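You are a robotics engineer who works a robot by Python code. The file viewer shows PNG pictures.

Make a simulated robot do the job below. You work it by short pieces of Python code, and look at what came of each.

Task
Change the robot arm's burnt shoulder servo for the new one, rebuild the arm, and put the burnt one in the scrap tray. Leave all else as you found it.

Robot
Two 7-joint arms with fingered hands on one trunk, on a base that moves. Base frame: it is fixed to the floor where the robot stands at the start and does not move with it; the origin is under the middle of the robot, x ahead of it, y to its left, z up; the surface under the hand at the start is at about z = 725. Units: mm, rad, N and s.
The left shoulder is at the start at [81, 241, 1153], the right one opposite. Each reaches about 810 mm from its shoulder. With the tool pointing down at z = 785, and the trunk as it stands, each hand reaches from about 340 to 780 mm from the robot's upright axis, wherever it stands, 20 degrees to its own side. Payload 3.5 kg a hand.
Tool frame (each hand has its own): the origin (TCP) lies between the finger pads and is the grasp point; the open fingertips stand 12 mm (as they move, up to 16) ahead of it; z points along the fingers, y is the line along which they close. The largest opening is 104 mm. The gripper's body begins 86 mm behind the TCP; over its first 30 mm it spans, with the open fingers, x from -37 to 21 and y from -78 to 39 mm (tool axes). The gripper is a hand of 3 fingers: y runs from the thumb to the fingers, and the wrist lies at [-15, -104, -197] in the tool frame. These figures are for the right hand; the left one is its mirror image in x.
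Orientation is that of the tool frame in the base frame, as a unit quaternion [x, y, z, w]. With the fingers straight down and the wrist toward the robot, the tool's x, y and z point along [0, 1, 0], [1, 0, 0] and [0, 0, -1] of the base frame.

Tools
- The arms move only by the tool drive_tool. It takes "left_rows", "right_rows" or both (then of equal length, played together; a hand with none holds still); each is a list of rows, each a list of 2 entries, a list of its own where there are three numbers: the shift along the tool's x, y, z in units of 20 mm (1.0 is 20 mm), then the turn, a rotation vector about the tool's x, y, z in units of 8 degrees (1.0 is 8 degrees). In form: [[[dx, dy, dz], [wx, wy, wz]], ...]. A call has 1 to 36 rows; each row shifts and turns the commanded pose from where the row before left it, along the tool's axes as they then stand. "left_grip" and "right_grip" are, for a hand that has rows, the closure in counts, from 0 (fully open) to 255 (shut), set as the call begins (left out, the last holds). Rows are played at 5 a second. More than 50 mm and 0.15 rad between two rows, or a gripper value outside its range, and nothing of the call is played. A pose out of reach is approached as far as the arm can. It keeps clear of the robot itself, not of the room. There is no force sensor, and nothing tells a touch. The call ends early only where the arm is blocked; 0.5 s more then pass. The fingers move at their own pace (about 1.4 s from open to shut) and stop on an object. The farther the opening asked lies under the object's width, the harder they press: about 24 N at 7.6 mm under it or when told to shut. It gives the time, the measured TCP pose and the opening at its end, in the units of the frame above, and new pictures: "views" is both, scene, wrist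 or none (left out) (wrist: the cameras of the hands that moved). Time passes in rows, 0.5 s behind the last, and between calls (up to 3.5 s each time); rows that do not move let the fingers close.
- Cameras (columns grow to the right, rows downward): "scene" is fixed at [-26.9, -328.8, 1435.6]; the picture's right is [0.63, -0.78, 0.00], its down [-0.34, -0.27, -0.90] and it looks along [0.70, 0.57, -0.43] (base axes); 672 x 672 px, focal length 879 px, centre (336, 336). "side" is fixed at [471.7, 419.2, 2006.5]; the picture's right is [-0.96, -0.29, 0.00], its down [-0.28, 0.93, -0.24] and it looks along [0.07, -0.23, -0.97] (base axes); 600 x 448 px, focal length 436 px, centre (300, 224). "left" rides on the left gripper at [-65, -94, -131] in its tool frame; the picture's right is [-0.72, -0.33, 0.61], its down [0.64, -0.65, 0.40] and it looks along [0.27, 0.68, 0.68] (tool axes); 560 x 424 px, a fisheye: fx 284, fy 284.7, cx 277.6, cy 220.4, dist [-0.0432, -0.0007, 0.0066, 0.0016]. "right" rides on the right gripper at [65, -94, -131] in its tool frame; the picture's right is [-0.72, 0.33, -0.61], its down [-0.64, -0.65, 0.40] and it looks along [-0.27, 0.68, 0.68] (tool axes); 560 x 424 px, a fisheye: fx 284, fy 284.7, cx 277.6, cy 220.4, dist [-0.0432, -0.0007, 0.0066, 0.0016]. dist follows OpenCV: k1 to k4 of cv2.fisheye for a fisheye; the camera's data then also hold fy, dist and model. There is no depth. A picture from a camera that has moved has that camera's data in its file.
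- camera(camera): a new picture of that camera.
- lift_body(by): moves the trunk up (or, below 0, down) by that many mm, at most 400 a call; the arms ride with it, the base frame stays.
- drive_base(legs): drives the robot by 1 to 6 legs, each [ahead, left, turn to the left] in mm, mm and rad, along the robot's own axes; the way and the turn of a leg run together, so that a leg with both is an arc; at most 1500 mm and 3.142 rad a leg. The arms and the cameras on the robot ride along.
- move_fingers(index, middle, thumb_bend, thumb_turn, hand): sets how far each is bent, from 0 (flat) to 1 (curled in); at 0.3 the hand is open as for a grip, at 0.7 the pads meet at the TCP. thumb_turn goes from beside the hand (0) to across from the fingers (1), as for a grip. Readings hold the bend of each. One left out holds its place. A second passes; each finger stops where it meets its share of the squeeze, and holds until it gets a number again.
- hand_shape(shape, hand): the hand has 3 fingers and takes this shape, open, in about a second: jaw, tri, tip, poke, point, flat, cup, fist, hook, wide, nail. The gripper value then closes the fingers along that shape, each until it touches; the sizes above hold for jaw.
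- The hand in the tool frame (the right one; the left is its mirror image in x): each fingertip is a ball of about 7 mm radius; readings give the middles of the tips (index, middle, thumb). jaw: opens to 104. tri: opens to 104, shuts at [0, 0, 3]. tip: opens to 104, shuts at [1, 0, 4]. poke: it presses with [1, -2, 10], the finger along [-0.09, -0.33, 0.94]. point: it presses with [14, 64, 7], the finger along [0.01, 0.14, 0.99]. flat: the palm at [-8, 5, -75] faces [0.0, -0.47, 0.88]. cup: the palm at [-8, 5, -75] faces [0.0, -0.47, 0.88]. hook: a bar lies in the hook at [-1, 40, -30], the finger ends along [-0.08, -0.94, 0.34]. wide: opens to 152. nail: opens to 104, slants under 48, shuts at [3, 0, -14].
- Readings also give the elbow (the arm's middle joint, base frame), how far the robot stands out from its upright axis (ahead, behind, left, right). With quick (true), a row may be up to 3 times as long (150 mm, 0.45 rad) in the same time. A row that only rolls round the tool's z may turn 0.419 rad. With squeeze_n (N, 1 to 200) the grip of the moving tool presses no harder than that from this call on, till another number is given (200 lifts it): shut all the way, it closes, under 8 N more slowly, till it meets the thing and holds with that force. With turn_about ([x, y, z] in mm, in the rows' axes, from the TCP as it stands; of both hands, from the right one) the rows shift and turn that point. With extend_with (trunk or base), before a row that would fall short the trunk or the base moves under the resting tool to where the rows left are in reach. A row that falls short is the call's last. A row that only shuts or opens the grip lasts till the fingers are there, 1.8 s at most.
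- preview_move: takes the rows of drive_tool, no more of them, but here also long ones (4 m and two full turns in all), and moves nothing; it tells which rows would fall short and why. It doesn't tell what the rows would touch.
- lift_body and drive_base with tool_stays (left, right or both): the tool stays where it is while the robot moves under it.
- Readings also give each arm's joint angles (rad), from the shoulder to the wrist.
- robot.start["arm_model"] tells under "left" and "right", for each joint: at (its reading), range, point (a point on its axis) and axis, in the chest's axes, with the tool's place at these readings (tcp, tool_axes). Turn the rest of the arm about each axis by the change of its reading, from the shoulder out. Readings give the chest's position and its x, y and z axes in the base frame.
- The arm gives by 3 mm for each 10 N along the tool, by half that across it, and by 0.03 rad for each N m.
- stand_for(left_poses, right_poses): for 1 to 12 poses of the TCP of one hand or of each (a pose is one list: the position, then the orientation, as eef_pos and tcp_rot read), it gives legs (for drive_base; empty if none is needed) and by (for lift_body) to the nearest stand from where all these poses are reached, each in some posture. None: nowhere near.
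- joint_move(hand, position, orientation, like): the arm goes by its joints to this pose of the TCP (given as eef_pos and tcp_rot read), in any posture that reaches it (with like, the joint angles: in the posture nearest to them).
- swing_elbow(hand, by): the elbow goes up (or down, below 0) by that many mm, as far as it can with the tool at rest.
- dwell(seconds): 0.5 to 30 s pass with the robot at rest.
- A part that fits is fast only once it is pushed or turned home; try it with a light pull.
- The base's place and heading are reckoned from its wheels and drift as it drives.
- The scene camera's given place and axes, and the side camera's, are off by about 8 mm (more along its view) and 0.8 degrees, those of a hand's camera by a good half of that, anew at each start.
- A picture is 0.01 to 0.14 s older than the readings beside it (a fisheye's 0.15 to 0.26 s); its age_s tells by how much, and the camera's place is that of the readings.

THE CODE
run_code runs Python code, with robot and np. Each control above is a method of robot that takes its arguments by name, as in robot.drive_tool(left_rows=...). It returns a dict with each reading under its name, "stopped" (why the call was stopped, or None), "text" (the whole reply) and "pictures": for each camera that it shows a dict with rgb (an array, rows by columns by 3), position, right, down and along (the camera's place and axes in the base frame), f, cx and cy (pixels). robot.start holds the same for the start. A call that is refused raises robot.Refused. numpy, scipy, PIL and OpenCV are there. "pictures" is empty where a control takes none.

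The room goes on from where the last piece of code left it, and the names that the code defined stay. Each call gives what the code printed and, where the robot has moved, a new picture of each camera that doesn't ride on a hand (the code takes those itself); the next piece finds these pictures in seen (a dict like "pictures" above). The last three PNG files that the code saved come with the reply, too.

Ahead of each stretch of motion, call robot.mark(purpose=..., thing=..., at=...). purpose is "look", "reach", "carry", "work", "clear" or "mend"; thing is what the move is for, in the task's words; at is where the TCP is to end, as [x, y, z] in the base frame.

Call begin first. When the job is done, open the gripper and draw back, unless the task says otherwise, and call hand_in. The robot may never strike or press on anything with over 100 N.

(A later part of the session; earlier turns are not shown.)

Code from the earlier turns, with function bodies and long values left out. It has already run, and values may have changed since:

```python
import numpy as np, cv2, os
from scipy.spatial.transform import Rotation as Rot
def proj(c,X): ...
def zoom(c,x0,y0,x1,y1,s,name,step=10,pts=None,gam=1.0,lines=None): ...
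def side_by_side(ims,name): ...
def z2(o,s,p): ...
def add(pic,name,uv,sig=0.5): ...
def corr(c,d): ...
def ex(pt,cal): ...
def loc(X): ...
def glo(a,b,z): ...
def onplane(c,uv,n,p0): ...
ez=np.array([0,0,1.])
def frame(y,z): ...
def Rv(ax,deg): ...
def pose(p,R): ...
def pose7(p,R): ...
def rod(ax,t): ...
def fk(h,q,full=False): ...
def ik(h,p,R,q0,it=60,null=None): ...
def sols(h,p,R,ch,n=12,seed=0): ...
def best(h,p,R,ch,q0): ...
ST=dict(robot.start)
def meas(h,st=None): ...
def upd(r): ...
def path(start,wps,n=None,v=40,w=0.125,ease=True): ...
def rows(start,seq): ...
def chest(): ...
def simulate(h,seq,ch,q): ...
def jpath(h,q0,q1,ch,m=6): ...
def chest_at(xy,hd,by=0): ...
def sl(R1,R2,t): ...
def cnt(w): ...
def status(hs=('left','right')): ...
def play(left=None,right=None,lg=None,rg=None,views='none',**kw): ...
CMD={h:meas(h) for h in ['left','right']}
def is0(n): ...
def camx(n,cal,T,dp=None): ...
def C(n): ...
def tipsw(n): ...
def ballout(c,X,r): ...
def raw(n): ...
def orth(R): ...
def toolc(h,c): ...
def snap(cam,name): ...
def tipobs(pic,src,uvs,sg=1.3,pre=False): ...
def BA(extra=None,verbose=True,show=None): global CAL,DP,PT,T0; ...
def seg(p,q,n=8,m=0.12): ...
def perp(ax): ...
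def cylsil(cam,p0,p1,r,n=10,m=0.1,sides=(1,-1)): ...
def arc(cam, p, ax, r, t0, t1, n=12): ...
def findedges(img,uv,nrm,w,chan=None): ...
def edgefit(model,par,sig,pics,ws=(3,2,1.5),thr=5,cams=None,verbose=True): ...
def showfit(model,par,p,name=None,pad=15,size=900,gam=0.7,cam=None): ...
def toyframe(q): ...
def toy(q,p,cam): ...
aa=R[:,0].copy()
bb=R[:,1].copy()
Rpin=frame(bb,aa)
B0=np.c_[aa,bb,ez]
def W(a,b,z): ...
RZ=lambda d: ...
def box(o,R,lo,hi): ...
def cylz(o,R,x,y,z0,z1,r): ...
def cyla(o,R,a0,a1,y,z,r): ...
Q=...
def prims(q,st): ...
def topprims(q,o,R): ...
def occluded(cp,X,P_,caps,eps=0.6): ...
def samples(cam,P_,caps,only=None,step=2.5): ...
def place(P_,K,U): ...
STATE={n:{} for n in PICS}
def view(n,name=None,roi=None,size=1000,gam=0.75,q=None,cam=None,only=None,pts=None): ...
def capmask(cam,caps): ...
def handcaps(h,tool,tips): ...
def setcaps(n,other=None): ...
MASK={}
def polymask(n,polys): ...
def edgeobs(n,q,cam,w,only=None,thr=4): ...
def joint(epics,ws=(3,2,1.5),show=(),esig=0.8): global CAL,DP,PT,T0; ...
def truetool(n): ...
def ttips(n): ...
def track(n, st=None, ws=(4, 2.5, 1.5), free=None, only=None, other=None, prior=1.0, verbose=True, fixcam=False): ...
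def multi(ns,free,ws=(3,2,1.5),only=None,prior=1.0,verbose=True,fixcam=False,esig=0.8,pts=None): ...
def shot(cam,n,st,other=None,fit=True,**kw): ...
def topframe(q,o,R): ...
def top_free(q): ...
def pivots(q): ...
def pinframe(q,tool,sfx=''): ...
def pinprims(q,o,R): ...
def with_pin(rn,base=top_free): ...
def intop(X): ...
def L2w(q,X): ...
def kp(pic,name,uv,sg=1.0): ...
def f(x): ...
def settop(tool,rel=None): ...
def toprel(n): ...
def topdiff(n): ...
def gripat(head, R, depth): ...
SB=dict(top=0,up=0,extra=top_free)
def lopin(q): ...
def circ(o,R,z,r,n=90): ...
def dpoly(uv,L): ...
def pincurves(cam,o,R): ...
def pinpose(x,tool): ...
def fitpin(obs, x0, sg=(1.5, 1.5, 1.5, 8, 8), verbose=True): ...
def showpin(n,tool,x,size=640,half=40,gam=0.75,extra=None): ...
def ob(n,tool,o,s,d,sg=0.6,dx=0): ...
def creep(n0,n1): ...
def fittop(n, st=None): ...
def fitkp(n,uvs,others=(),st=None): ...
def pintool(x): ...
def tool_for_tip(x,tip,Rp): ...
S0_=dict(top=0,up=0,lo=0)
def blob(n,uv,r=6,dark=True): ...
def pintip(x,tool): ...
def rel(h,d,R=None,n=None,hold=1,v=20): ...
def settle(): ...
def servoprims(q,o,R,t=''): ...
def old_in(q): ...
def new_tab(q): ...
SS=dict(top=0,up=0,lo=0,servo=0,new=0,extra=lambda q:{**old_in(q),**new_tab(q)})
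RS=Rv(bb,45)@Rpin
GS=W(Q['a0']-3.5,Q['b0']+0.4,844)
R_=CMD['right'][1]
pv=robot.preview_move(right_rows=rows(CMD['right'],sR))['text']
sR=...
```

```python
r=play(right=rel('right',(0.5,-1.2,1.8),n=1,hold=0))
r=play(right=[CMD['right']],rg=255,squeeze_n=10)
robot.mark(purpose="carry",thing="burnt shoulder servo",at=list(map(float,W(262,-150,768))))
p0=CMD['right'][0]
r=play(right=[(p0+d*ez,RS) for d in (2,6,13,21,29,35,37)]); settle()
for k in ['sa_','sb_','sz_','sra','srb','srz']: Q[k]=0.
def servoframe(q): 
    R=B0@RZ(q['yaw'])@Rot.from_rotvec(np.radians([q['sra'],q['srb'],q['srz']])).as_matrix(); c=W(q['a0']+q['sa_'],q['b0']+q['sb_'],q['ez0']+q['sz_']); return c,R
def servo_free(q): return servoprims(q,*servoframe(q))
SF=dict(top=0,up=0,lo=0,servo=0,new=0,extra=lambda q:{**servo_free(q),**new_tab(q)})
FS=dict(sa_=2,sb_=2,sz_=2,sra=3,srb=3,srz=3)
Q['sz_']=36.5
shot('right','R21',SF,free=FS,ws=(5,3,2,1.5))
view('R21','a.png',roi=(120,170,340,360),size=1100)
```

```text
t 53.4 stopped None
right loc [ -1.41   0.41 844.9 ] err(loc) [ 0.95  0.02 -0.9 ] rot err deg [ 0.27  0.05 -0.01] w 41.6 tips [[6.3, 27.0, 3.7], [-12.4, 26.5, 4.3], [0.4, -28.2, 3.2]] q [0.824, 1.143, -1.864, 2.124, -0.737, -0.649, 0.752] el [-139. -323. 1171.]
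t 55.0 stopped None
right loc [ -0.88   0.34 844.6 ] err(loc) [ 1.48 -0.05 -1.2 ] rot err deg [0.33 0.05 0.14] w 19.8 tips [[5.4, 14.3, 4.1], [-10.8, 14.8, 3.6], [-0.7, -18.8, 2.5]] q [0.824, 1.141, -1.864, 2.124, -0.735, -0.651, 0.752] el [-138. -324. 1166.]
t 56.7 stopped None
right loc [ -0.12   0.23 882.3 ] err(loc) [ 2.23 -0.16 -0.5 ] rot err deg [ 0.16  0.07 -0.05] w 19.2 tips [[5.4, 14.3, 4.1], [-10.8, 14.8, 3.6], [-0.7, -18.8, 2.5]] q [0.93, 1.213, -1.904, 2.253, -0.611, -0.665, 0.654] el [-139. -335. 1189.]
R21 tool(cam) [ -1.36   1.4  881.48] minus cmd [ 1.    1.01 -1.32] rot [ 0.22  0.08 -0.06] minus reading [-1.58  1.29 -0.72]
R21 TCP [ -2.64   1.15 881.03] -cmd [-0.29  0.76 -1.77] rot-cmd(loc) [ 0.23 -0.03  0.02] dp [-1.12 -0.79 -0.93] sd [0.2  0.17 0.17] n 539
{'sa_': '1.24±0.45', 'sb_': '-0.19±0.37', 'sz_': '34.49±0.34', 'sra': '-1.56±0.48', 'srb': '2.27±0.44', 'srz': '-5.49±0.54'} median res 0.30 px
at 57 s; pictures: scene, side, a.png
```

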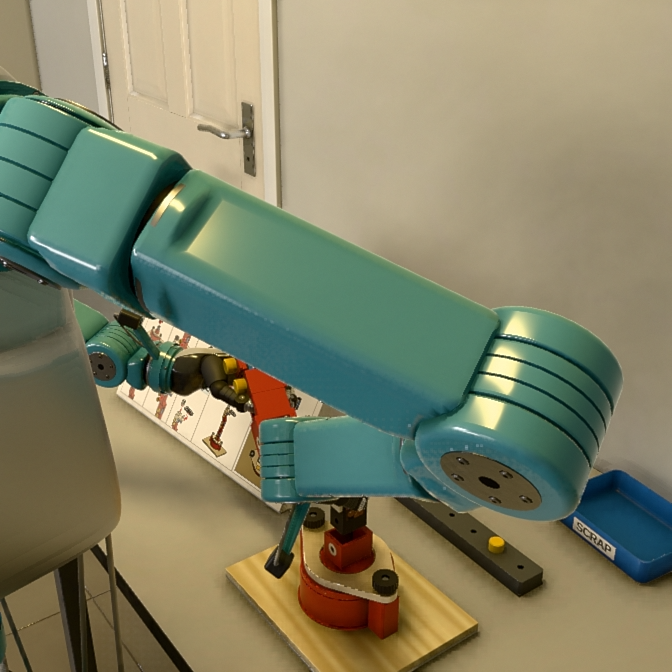

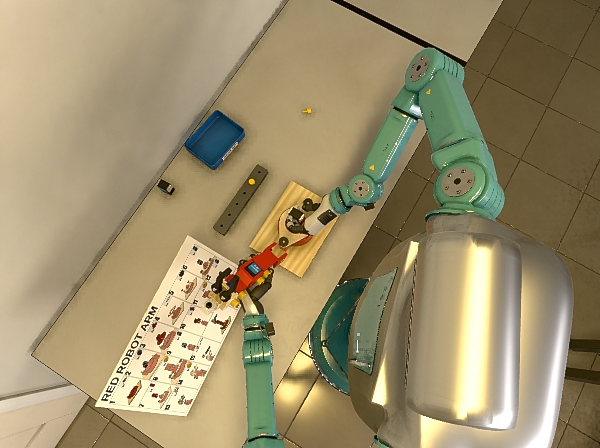

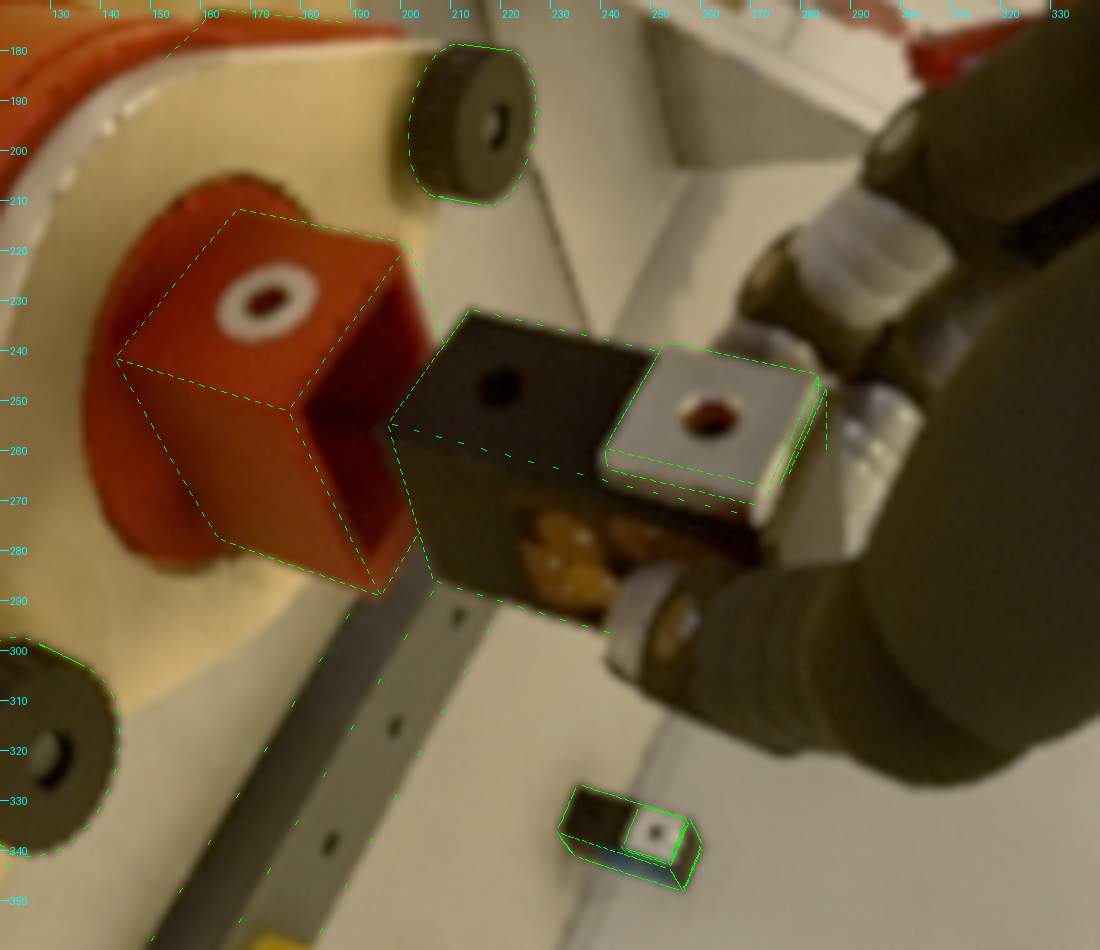

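```python
SET=W(262,-150,768.5)
sR=path(CMD['right'],[(W(60,-35,915),RS),(SET+191*ez,RS)],v=40)
pv=robot.preview_move(right_rows=rows(CMD['right'],sR))['text']; print(pv)
ch=chest_at(np.array(ST['robot x, y, heading'][:2]),ST['robot x, y, heading'][2],-55)
for nm,p in dict(set=SET,new=W(398,98,769)).items(): print(nm,best('right',p,RS,ch,ST['right_joint angles']))
print('left',best('left',*CMD['left'],ch,ST['left_joint angles']))
if pv.startswith('every'):
    r=play(right=sR)
    if not r['stopped']:
        r=upd(robot.lift_body(by=-185,tool_stays='left')); print(r['text'])
        CMD['right']=(CMD['right'][0]-185*ez,CMD['right'][1]); status()
        shot('left','L22',SB,fit=False); creep('L20','L22')
        shot('right','R22',dict(top=0,up=0,lo=0,servo=0,new=0,extra=new_tab),fit=False)
        view('R22','a.png',roi=(0,0,560,424),size=1200)
```

```text
every row is in reach
right fingertips at the last pose, as now bent (base frame): [[792.0, -67.0, 952.0], [804.0, -70.0, 964.0], [787.0, -101.0, 957.0]]
set (array([ 0.93,  1.33, -1.13,  1.51, -0.78,  0.39,  0.96]), np.float64(1.006235001044417), array([-109.8 , -333.64, 1032.87]))
new (array([ 1.56,  0.49, -1.85,  0.8 , -0.64,  0.29,  1.18]), np.float64(0.7192762369509982), array([  37.51, -120.03, 1027.7 ]))
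left (array([ 0.53,  0.42, -0.8 ,  2.18,  0.82, -0.61,  1.25]), np.float64(0.3307874823969801), array([-300.02,  519.17,  835.33]))
t 59.6 stopped None
right loc [ 264.79 -149.28  960.  ] err(loc) [2.79 0.72 0.5 ] rot err deg [ 0.03 -0.17 -0.1 ] w 19.1 tips [[5.4, 14.3, 4.1], [-10.8, 14.8, 3.6], [-0.7, -18.8, 2.5]] q [1.564, 1.169, -2.082, 1.335, -0.058, 0.351, 0.482] el [ -98. -319. 1256.]
t: 63.0
left_eef_pos: [611.2, 274.3, 917.8]
left_tcp_rot: [0.606, 0.467, -0.509, 0.395]
left_gripper_width: 28.8
left_shape: jaw
left_bend: [0.63, 0.61, 0.58, 1.0]
left_fingertips: [[-4.2, 17.5, 2.9], [11.6, 19.7, 3.4], [-2.0, -14.6, -0.3]]
left_joint angles: [0.682, 0.576, -0.984, 2.229, 0.644, -0.473, 1.557]
left_elbow: [447.4, 736.4, 865.2]
right_eef_pos: [790.3, -82.5, 774.2]
right_tcp_rot: [0.117, 0.917, -0.044, 0.379]
right_gripper_width: 19.0
right_shape: jaw
right_bend: [0.64, 0.64, 0.61, 1.0]
right_fingertips: [[5.4, 14.3, 4.1], [-10.8, 14.8, 3.6], [-0.7, -18.8, 2.5]]
right_joint angles: [1.351, 1.375, -1.623, 1.569, -0.525, 0.319, 0.796]
right_elbow: [395.0, -175.7, 1058.8]
trunk travel left (down, up): [-195.0, 559.0]
robot x, y, heading: [214.6, 359.8, 0.007]
stands out: [599.0, 240.0, 457.0, 595.0]
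chest position: [296.5, 353.5, 1101.9]
chest axes: [[0.9741, 0.001, -0.2263], [-0.001, 1.0, 0.0], [0.2263, 0.0002, 0.9741]]
left loc [  0.96 149.71 917.8 ] err(loc) [ 0.96 -0.29 -0.2 ] rot err deg [-0.25 -0.13 -0.17] w 28.8 tips [[-4.2, 17.5, 2.9], [11.6, 19.7, 3.4], [-2.0, -14.6, -0.3]] q [0.682, 0.576, -0.984, 2.229, 0.644, -0.473, 1.557] el [-273.  556.  865.]
right loc [ 263.32 -151.2   774.2 ] err(loc) [ 1.32 -1.2  -0.3 ] rot err deg [0.48 0.03 0.08] w 19.0 tips [[5.4, 14.3, 4.1], [-10.8, 14.8, 3.6], [-0.7, -18.8, 2.5]] q [1.351, 1.375, -1.623, 1.569, -0.525, 0.319, 0.796] el [ -96. -340. 1059.]
L22 tool(cam) [  0.2  150.99 918.55] minus cmd [0.2  0.99 0.55] rot [-0.28 -0.13 -0.08] minus reading [-0.76  1.28  0.75]
upper arm in the left picture, shift L20 -> L22 [(-0.2, 0.3, 1.0), (-0.1, 0.1, 0.99), (-0.0, -0.1, 0.99)]
R22 tool(cam) [ 261.04 -149.61  774.39] minus cmd [-0.96  0.39 -0.11] rot [0.36 0.06 0.18] minus reading [-2.29  1.59  0.19]
at 63 s; pictures: scene, side, a.png
```

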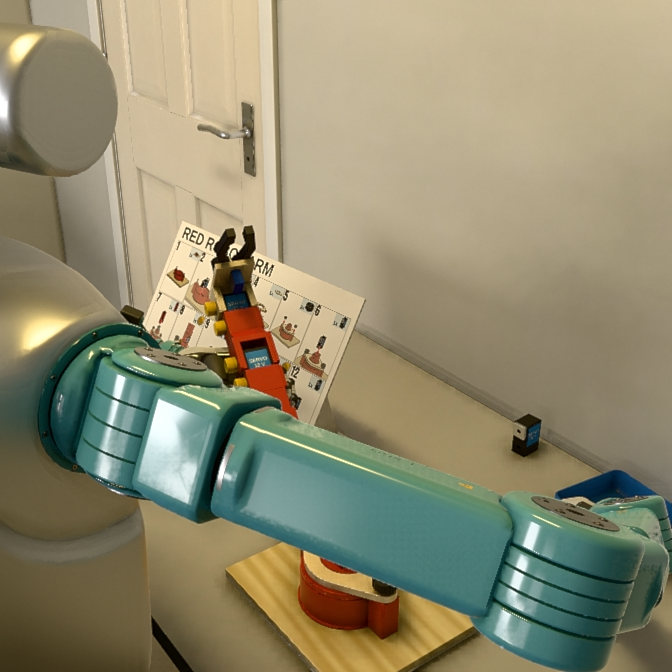

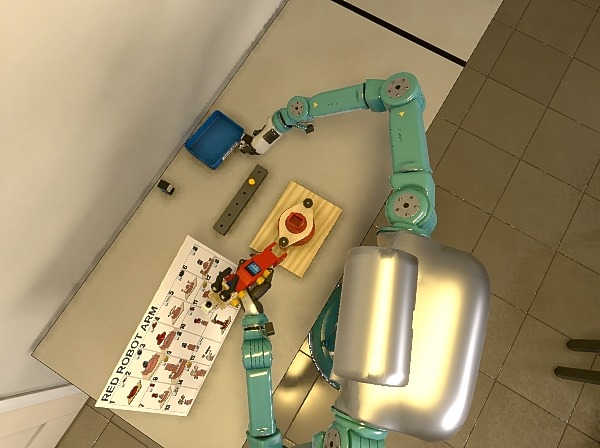

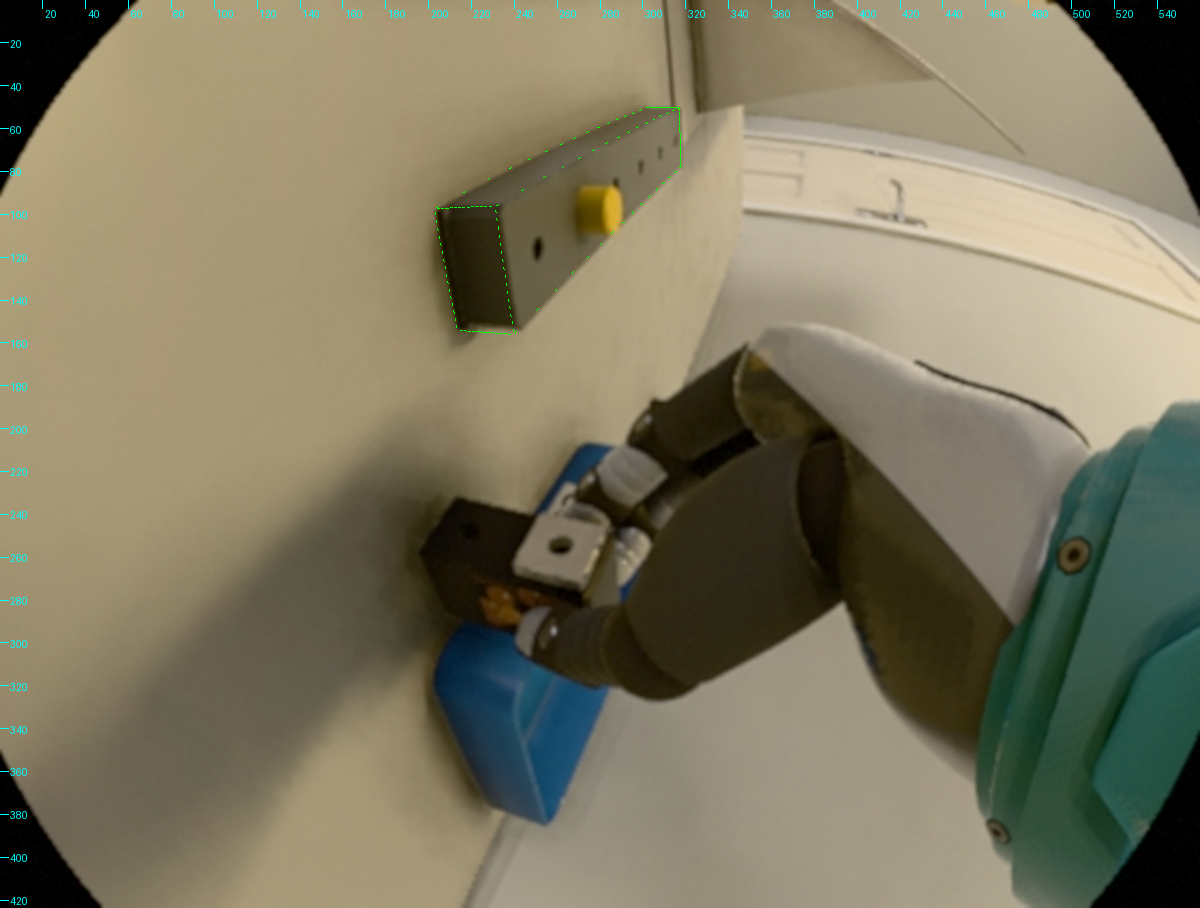

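```python
r=play(right=rel('right',(0,0,-4.5),n=2,hold=0))
robot.mark(purpose="clear",thing="burnt shoulder servo",at=list(map(float,CMD['right'][0]+45*ez)))
r=play(right=[CMD['right']],rg=cnt(44))
shot('right','R23',dict(top=0,up=0,lo=0,servo=0,new=0,extra=new_tab),fit=False); zoom(C('R23'),160,190,340,350,5,'a.png',gam=0.7)
RN=Rv(ez,Q['vyaw'])@RS
GN=W(Q['va'],Q['vb'],Q['zb']-Q['bt']+41)+Rv(ez,Q['vyaw'])@(-3.5*aa+0.6*bb); print(loc(GN))
p0=CMD['right'][0]
sR=path(CMD['right'],[(p0+32*ez-6*aa,RS),(W(300,-40,825),sl(RS,RN,.5)),(GN+36*ez-22*aa,RN),(GN+6*ez-3*aa,RN)],v=38)
simulate('right',sR,chest(),ST['right_joint angles'])
pv=robot.preview_move(right_rows=rows(CMD['right'],sR))['text']; print(pv)
```

```text
t 63.9 stopped None
right loc [ 263.44 -150.04  769.6 ] err(loc) [ 1.44 -0.04 -0.4 ] rot err deg [0.44 0.03 0.18] w 19.0 tips [[5.4, 14.3, 4.1], [-10.8, 14.8, 3.6], [-0.7, -18.8, 2.5]] q [1.328, 1.365, -1.609, 1.557, -0.499, 0.316, 0.764] el [ -92. -341. 1055.]
t 65.3 stopped None
right loc [ 263.27 -150.18  769.4 ] err(loc) [ 1.27 -0.18 -0.6 ] rot err deg [0.29 0.05 0.24] w 42.7 tips [[6.1, 29.4, 4.4], [-11.2, 29.1, 3.2], [0.1, -29.5, 2.4]] q [1.328, 1.365, -1.609, 1.557, -0.499, 0.316, 0.764] el [ -92. -341. 1055.]
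R23 tool(cam) [ 262.2  -149.99  768.78] minus cmd [ 0.2   0.01 -1.22] rot [0.34 0.02 0.27] minus reading [-1.06  0.19 -0.62]
[397.65  97.67 767.9 ]
0 [ 259. -151.  780.] [ 1.35  1.39 -1.6   1.6  -0.59  0.31  0.86] e0 el [-101. -344. 1061.] wr [ 131. -255.  931.]
1 [ 256. -150.  803.] [ 1.4   1.43 -1.61  1.66 -0.74  0.33  1.02] e0 el [-109. -349. 1069.] wr [ 127. -254.  953.]
2 [ 262. -131.  814.] [ 1.43  1.41 -1.6   1.67 -0.89  0.34  1.19] e0 el [-101. -345. 1069.] wr [ 135. -237.  964.]
3 [277. -94. 821.] [ 1.49  1.32 -1.61  1.67 -1.1   0.33  1.43] e0 el [ -79. -332. 1065.] wr [ 150. -202.  971.]
4 [294. -54. 825.] [ 1.54  1.21 -1.64  1.64 -1.28  0.33  1.64] e0 el [ -52. -312. 1061.] wr [ 169. -163.  975.]
5 [309. -20. 825.] [ 1.55  1.11 -1.63  1.58 -1.38  0.33  1.76] e0 el [ -30. -290. 1056.] wr [ 185. -131.  975.]
6 [324.  17. 823.] [ 1.55  0.99 -1.63  1.51 -1.48  0.34  1.86] e0 el [  -8. -263. 1050.] wr [201. -94. 973.]
7 [340.  54. 818.] [ 1.54  0.87 -1.6   1.4  -1.52  0.36  1.89] e0 el [  11. -232. 1041.] wr [218. -58. 969.]
8 [358.  84. 812.] [ 1.51  0.75 -1.55  1.26 -1.48  0.38  1.83] e0 el [  25. -201. 1029.] wr [237. -30. 962.]
9 [376.  98. 804.] [ 1.47  0.65 -1.47  1.1  -1.38  0.43  1.65] e0 el [  32. -173. 1017.] wr [256. -17. 954.]
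10 [390.  99. 783.] [ 1.41  0.56 -1.38  0.93 -1.28  0.46  1.46] e0 el [  34. -150.  999.] wr [270. -16. 933.]
11 [395.  98. 774.] [ 1.38  0.53 -1.34  0.86 -1.25  0.48  1.37] e0 el [  33. -141.  992.] wr [275. -17. 924.]
every row is in reach
right fingertips at the last pose, as now bent (base frame): [[983.0, 154.0, 768.0], [995.0, 152.0, 780.0], [977.0, 95.0, 773.0]]
at 65 s; pictures: scene, side, a.png
```

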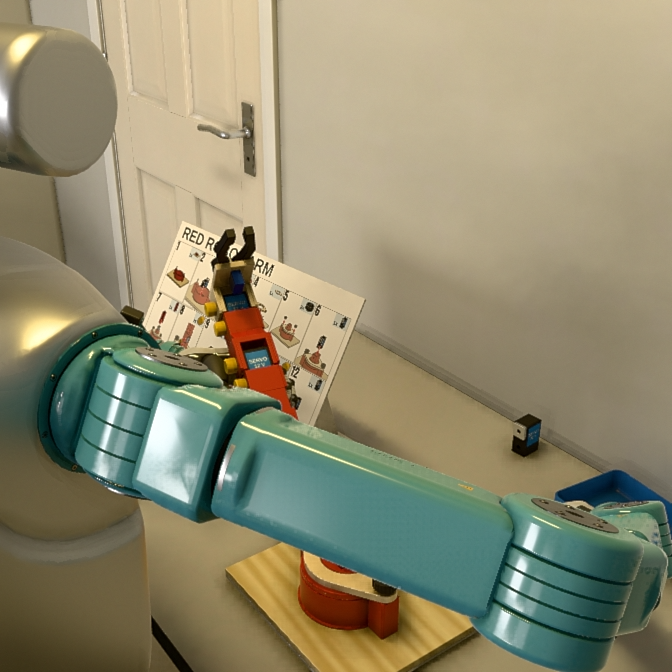

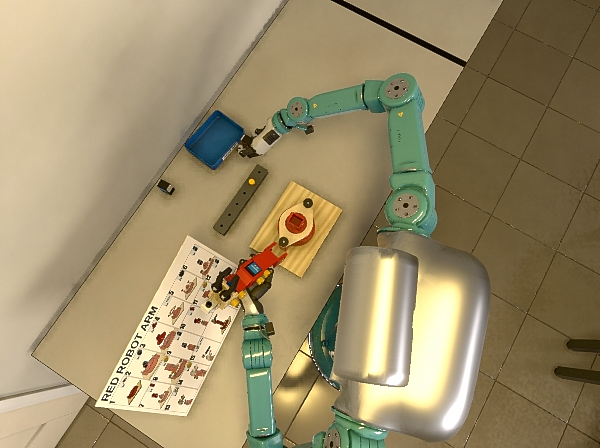

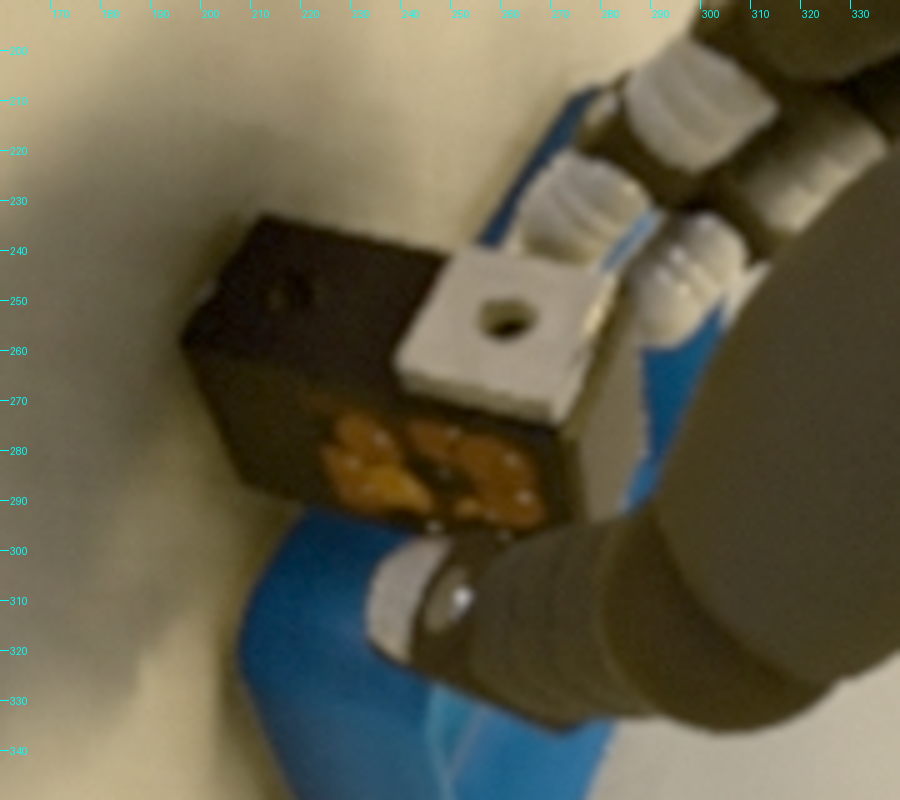

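```python
BURNT_TOOL=(CMD['right'][0].copy(),RS)
robot.mark(purpose="reach",thing="new servo",at=list(map(float,GN)))
r=play(right=sR); settle()
SN=dict(top=0,up=0,lo=0,servo=0,new=0,extra=new_tab)
shot('right','R24',SN,free=dict(va=1,vb=1,vyaw=3))
print([loc(x) for x in ttips('R24')])
view('R24','a.png',roi=(150,170,350,350),size=1000)
```

```text
t 68.1 stopped None
right loc [394.05  99.17 774.9 ] err(loc) [-0.6  1.5  1. ] rot err deg [0.01 0.31 0.09] w 42.6 tips [[6.1, 29.4, 4.4], [-11.2, 29.1, 3.2], [0.1, -29.5, 2.4]] q [1.471, 0.541, -1.555, 0.873, -1.021, 0.408, 1.311] el [  39. -145. 1014.]
R24 tool(cam) [393.21 100.01 772.3 ] minus cmd [-1.44  2.33 -1.59] rot [-0.12  0.13  0.1 ] minus reading [-0.96  0.9  -2.8 ]
R24 TCP [393.77  99.32 772.93] -cmd [-0.89  1.64 -0.97] rot-cmd(loc) [-0.14  0.13  0.09] dp [ 0.44  0.96 -0.35] sd [0.38 0.68 0.69] n 139
{'va': '401.09±0.72', 'vb': '97.64±0.71', 'vyaw': '3.89±0.38'} median res 0.23 px
[array([390.06, 128.49, 765.44]), array([401.45, 129.19, 778.49]), array([397.89,  70.06, 771.22])]
at 69 s; pictures: scene, side, a.png
```

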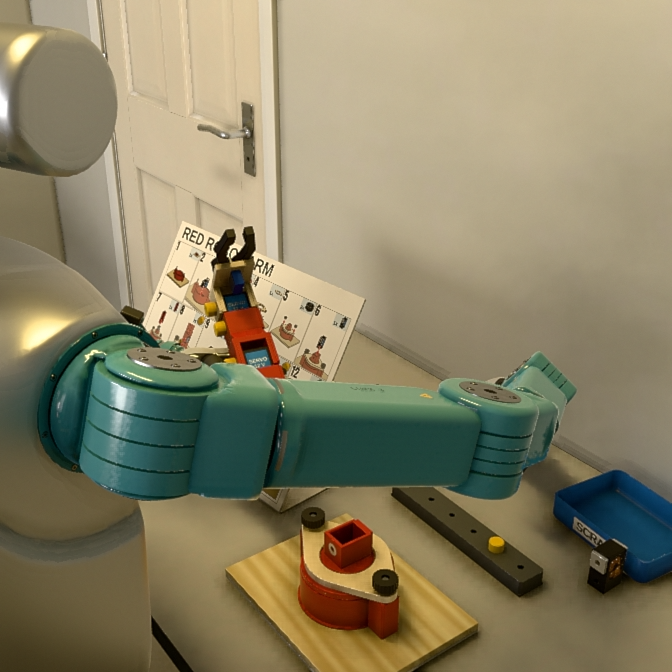

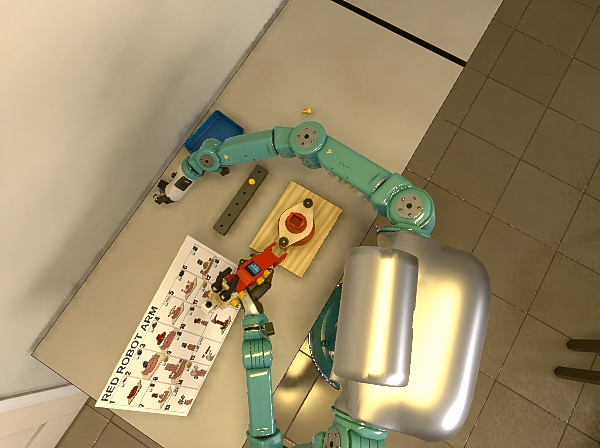

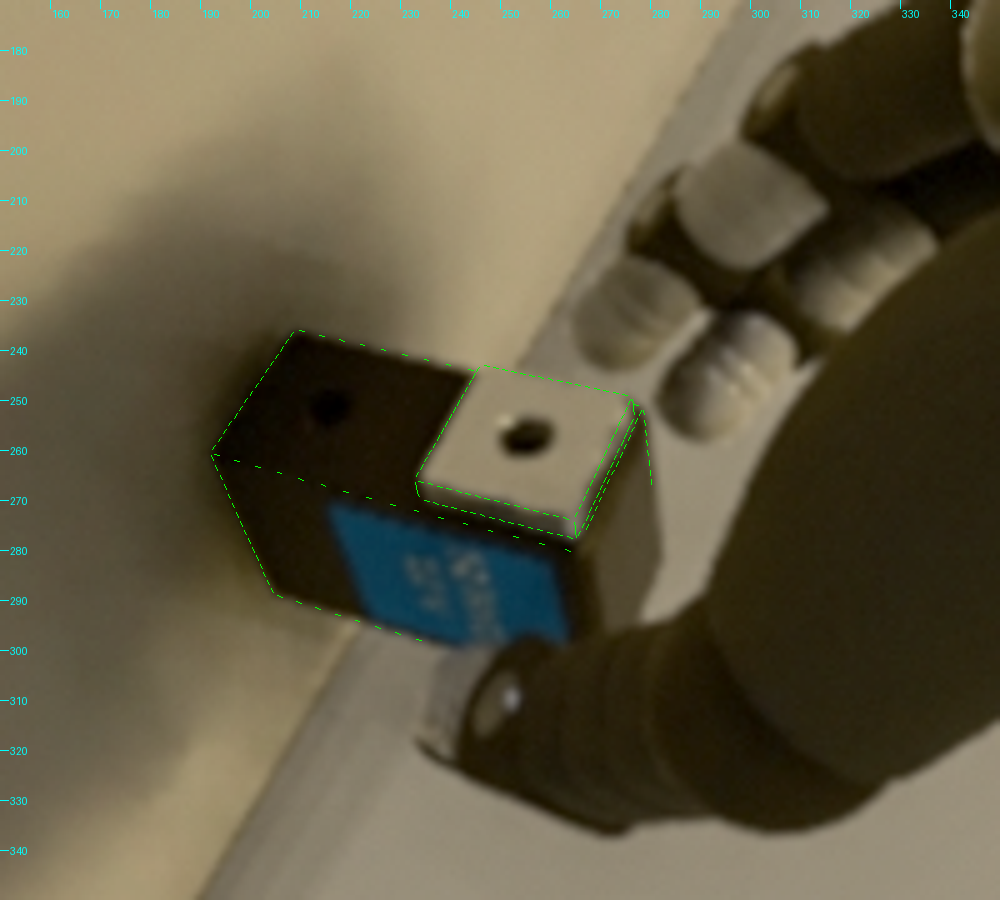

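```python
r=play(right=rel('right',(3.8,-0.9,-5),n=2,hold=0))
r=play(right=[CMD['right']],rg=255,squeeze_n=10)
robot.mark(purpose="carry",thing="new servo",at=list(map(float,GS)))
p0=CMD['right'][0]
sR=path(CMD['right'],[(p0+14*ez,RN),(p0+40*ez-18*aa,RN),(W(240,45,835),RS)],v=36)
r=play(right=sR); settle()
shot('right','R25',dict(top=0,up=0,lo=0,servo=0,new=0))
SF=dict(top=0,up=0,lo=0,servo=0,new=0,extra=servo_free); STATE['R25']=SF
def setservo(tool,rel_):
    p,R=tool; o=p+R@rel_[0]; Rs=R@rel_[1]; t=B0.T@(o-W(Q['a0'],Q['b0'],Q['ez0'])); rv=np.degrees(Rot.from_matrix((B0@RZ(Q['yaw'])).T@Rs).as_rotvec()); Q.update(sa_=t[0],sb_=t[1],sz_=t[2],sra=rv[0],srb=rv[1],srz=rv[2])
def servorel(n): p,R=truetool(n); o,Rs=servoframe(Q); return R.T@(o-p),R.T@Rs
SREL=(RS.T@(3.5*aa-1.0*bb-41*ez),RS.T@B0); setservo(truetool('R25'),SREL)
multi(['R25'],FS,ws=(4,3,2,1.5),fixcam=True); SREL=servorel('R25'); print(B0.T@RS@SREL[0])
view('R25','a.png',roi=(170,200,320,330),size=1000)
```

```text
t 69.3 stopped None
right loc [398.04  97.31 769.  ] err(loc) [-0.41  0.54  0.1 ] rot err deg [ 0.04  0.05 -0.02] w 42.6 tips [[6.1, 29.4, 4.4], [-11.2, 29.1, 3.2], [0.1, -29.5, 2.4]] q [1.45, 0.52, -1.518, 0.82, -1.002, 0.429, 1.257] el [  38. -135. 1005.]
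t 71.0 stopped None
right loc [397.93  96.97 768.6 ] err(loc) [-0.53  0.2  -0.3 ] rot err deg [0.   0.16 0.09] w 19.9 tips [[5.5, 15.5, 3.7], [-10.5, 15.6, 3.9], [0.4, -19.1, 3.2]] q [1.45, 0.52, -1.52, 0.82, -1.002, 0.428, 1.257] el [  38. -135. 1005.]
t 73.5 stopped None
right loc [240.13  43.67 835.6 ] err(loc) [ 0.13 -1.33  0.6 ] rot err deg [0.23 0.06 0.1 ] w 19.0 tips [[6.3, 14.9, 4.9], [-10.5, 15.6, 3.9], [0.4, -19.1, 3.2]] q [2.231, 0.89, -2.552, 1.951, -0.154, -0.288, 0.946] el [  -2. -247. 1160.]
R25 tool(cam) [238.36  45.25 833.75] minus cmd [-1.64  0.25 -1.25] rot [0.22 0.02 0.21] minus reading [-1.7   1.71 -2.05]
R25 TCP [239.36  44.67 833.74] -cmd [-0.64 -0.33 -1.26] rot-cmd(loc) [0.18 0.04 0.12] dp [-0.1   0.83  0.32] sd [0.34 0.41 0.41] n 92
{} median res 0.33 px
R25 TCP [239.36  44.67 833.74] -cmd [-0.64 -0.33 -1.26] rot-cmd(loc) [0.18 0.04 0.12] dp [-0.1   0.83  0.32] sd [0. 0. 0.] n 204
{'sa_': '243.02±0.45', 'sb_': '40.30±0.33', 'sz_': '-9.76±0.38', 'sra': '-1.93±0.47', 'srb': '-0.33±0.48', 'srz': '2.01±0.44'} median res 0.31 px
[  4.32  -3.32 -40.29]
at 74 s; pictures: scene, side, a.png
```

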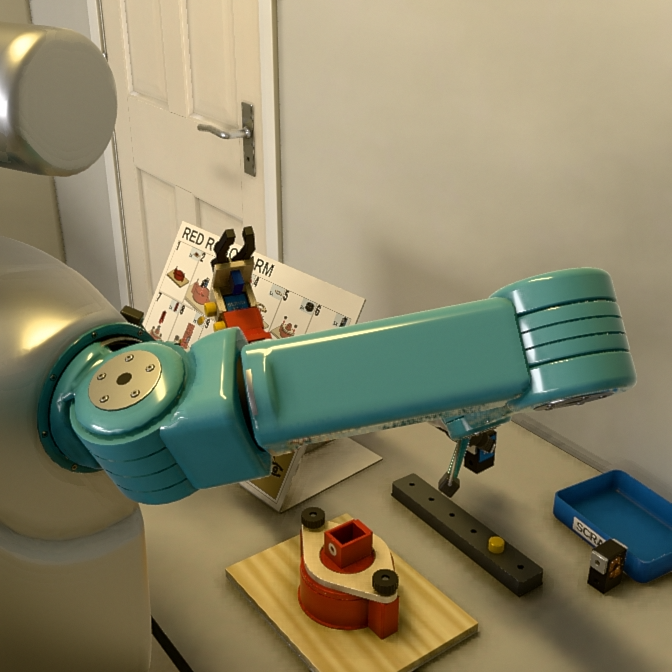

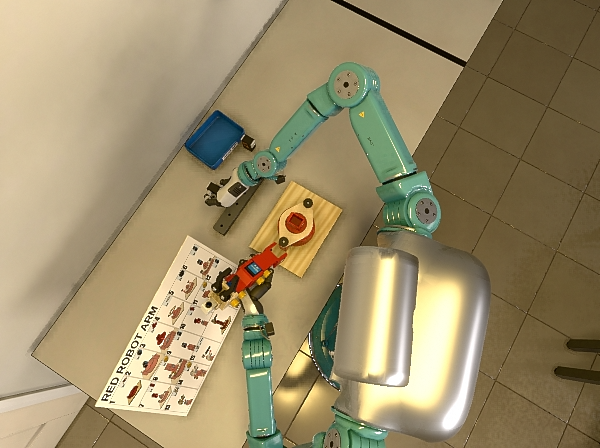

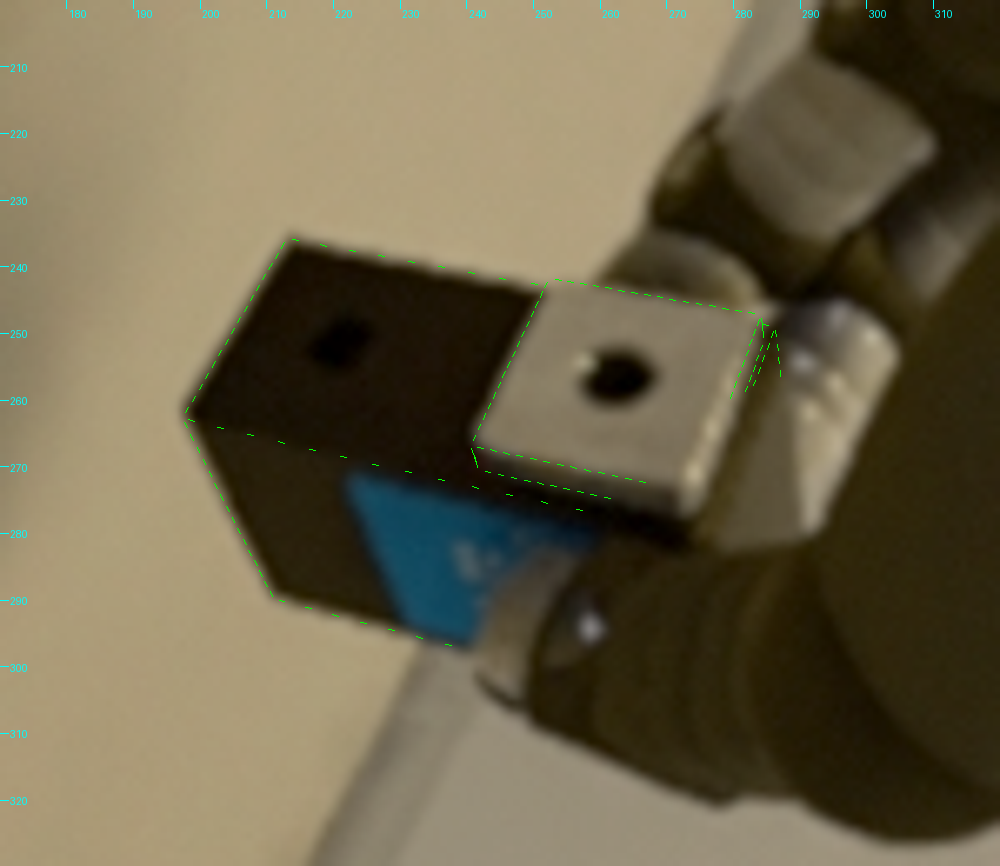

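```python
def svpt(name): 
    X={'hu':(-Q['ea']-Q['ht'],0,Q['zup']-Q['ez0']),'hl':(-Q['ea'],0,Q['zlo']-Q['ez0'])}[name]
    return lambda q:(lambda o,R:o+R@np.array(X))(*servoframe(q))
def svpts(n):
    return [(n,svpt(k),blob(n,proj(C(n),svpt(k)(Q))[0],8),0.4) for k in('hu','hl')]
shot('scene','S25',SF,other=['R25'],fit=False)
polymask('S25',[[(0,0),(672,0),(672,400),(500,436),(470,440),(460,495),(435,495),(440,425),(270,480),(150,510),(150,672),(0,672)]])
multi(['R25','S25'],FS,ws=(2,1.5),pts=svpts('R25')); SREL=servorel('R25'); print(B0.T@RS@SREL[0])
side_by_side([view('R25',None,roi=(180,210,310,320),size=700),view('S25',None,roi=(450,420,510,485),size=650,gam=0.6)],'a.png')
r=upd(robot.lift_body(by=185,tool_stays='both')); print(r['stopped']); status()
def tool_for_servo(dz):
    Rs=B0@RZ(Q['yaw']); R=Rs@SREL[1].T; return W(Q['a0'],Q['b0'],Q['ez0']+dz)-R@SREL[0],R
hov=tool_for_servo(31)
sR=path(CMD['right'],[(W(130,22,885),sl(CMD['right'][1],hov[1],.5)),(hov[0]+12*ez+15*aa,hov[1]),hov],v=36)
pv=robot.preview_move(right_rows=rows(CMD['right'],sR))['text']; print(pv,loc(hov[0]))
```

```text
R25 TCP [239.31  44.3  834.02] -cmd [-0.69 -0.7  -0.98] rot-cmd(loc) [0.19 0.06 0.09] dp [ 0.07  1.01 -0.03] sd [0.32 0.32 0.35] n 203
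{'sa_': '243.18±0.44', 'sb_': '40.04±0.44', 'sz_': '-9.46±0.43', 'sra': '-1.89±0.43', 'srb': '-0.40±0.44', 'srz': '1.89±0.41'} median res 0.31 px
[  4.54  -3.21 -40.27]
None
left loc [ -0.06 149.24 917.4 ] err(loc) [-0.06 -0.76 -0.6 ] rot err deg [-0.04  0.12 -0.1 ] w 29.1 tips [[-6.4, 16.5, 3.1], [12.4, 20.7, 4.0], [-2.0, -14.6, -0.3]] q [0.761, 0.485, -1.541, 1.477, 0.717, 0.278, 1.525] el [-272.  529. 1065.]
right loc [239.64  43.95 834.3 ] err(loc) [-0.36 -1.05 -0.7 ] rot err deg [0.18 0.07 0.2 ] w 17.9 tips [[6.3, 14.9, 4.9], [-10.5, 15.6, 3.9], [1.0, -18.8, 3.5]] q [1.105, 0.719, -1.747, 1.225, -0.787, -0.052, 1.115] el [ -54. -213. 1153.]
every row is in reach
right fingertips at the last pose, as now bent (base frame): [[573.0, 147.0, 867.0], [585.0, 144.0, 880.0], [567.0, 113.0, 871.0]] [ -3.5    3.07 874.58]
at 78 s; pictures: scene, side, a.png
```

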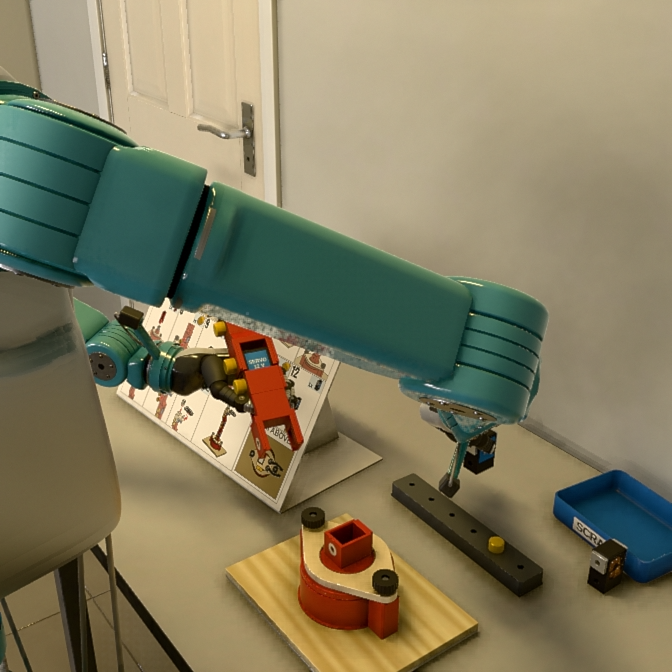

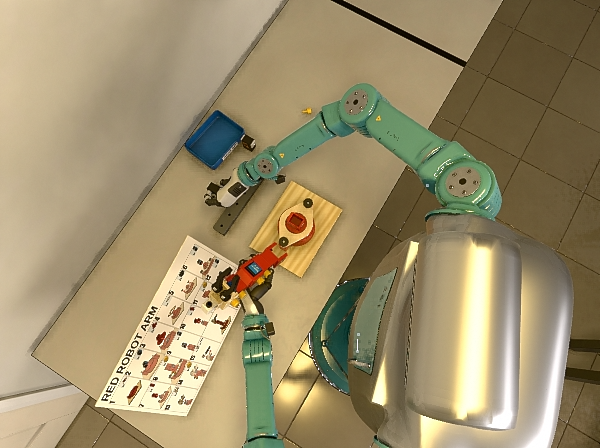

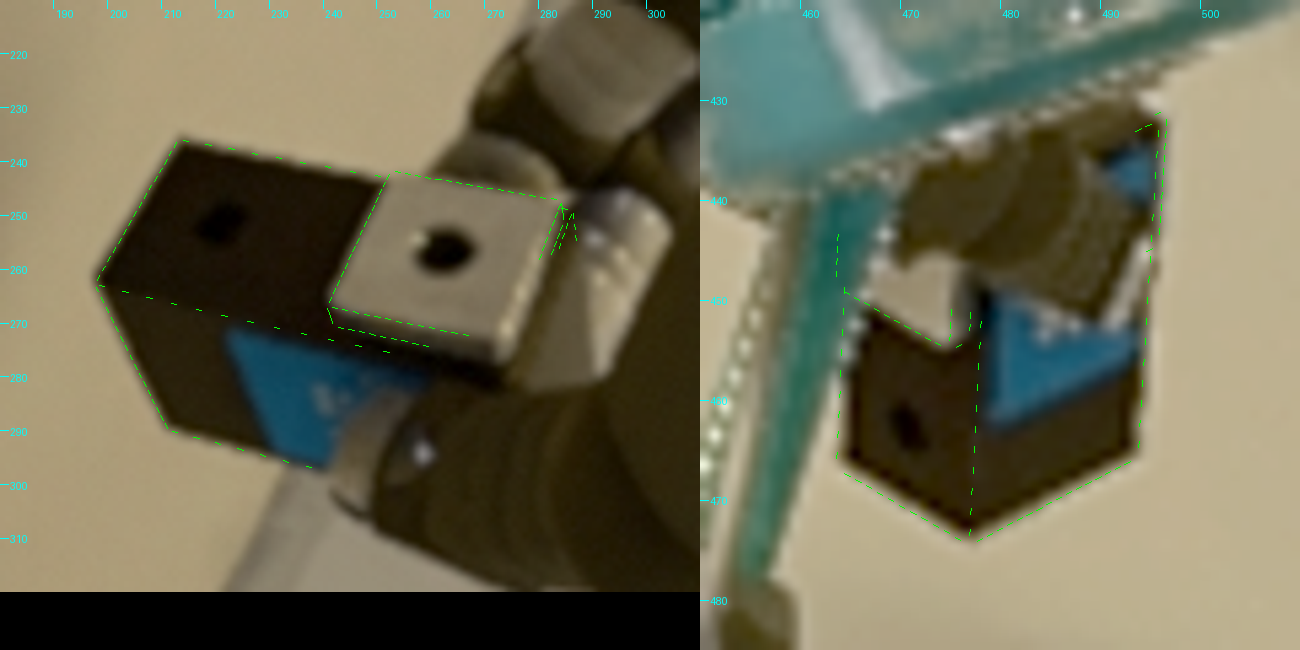

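```python
r=play(right=sR); settle()
shot('right','R26',dict(top=0,up=0,lo=0,servo=0,new=0),only=['sock','nutA','nutB','board','postA','postB','rack']); STATE['R26']=SF
setservo(truetool('R26'),SREL)
shot('scene','S26',SF,other=['R26'],fit=False); shot('left','L26',SB,other=['R26'],fit=False); creep('L22','L26')
polymask('S26',[[(0,0),(672,0),(672,520),(430,520),(400,503),(305,505),(295,580),(262,580),(262,505),(120,400),(125,560),(0,600)]])
multi(['R26','S26'],FS,ws=(2.5,2,1.5),pts=svpts('R26'))
side_by_side([view('R26',None,roi=(140,190,310,320),size=900),view('S26',None,roi=(315,495,385,570),size=650,gam=0.6)],'a.png')
```

```text
t 79.8 stopped None
right loc [ -3.33   1.46 875.4 ] err(loc) [ 0.17 -1.6   0.82] rot err deg [ 0.02 -0.2   0.46] w 17.9 tips [[6.3, 14.9, 4.9], [-10.5, 15.6, 3.9], [1.0, -18.8, 3.5]] q [1.11, 1.154, -2.152, 2.227, -0.737, -0.75, 0.859] el [-117. -325. 1196.]
R26 tool(cam) [ -3.94   1.71 873.79] minus cmd [-0.44 -1.36 -0.8 ] rot [-0.05 -0.16  0.28] minus reading [-0.75 -0.41 -0.81]
R26 TCP [ -5.18   2.08 873.37] -cmd [-1.68 -0.99 -1.22] rot-cmd(loc) [ 0.06 -0.35  0.31] dp [-0.99 -1.29 -0.49] sd [0.22 0.21 0.17] n 348
{} median res 0.22 px
L26 tool(cam) [ -1.07 150.64 917.71] minus cmd [-1.07  0.64 -0.29] rot [-0.09 -0.06 -0.08] minus reading [-1.19  1.25 -0.19]
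upper arm in the left picture, shift L22 -> L26 [(-0.9, 0.3, 1.0), (-0.1, 0.0, 0.99), (0.6, -0.2, 0.98)]
R26 TCP [ -5.11   2.   873.25] -cmd [-1.61 -1.07 -1.33] rot-cmd(loc) [ 0.1  -0.36  0.32] dp [-1.21 -1.15 -0.48] sd [0.22 0.21 0.17] n 452
{'sa_': '-1.23±0.35', 'sb_': '-0.14±0.32', 'sz_': '29.10±0.29', 'sra': '0.74±0.43', 'srb': '0.61±0.45', 'srz': '-0.07±0.43'} median res 0.23 px
at 80 s; pictures: scene, side, a.png
```

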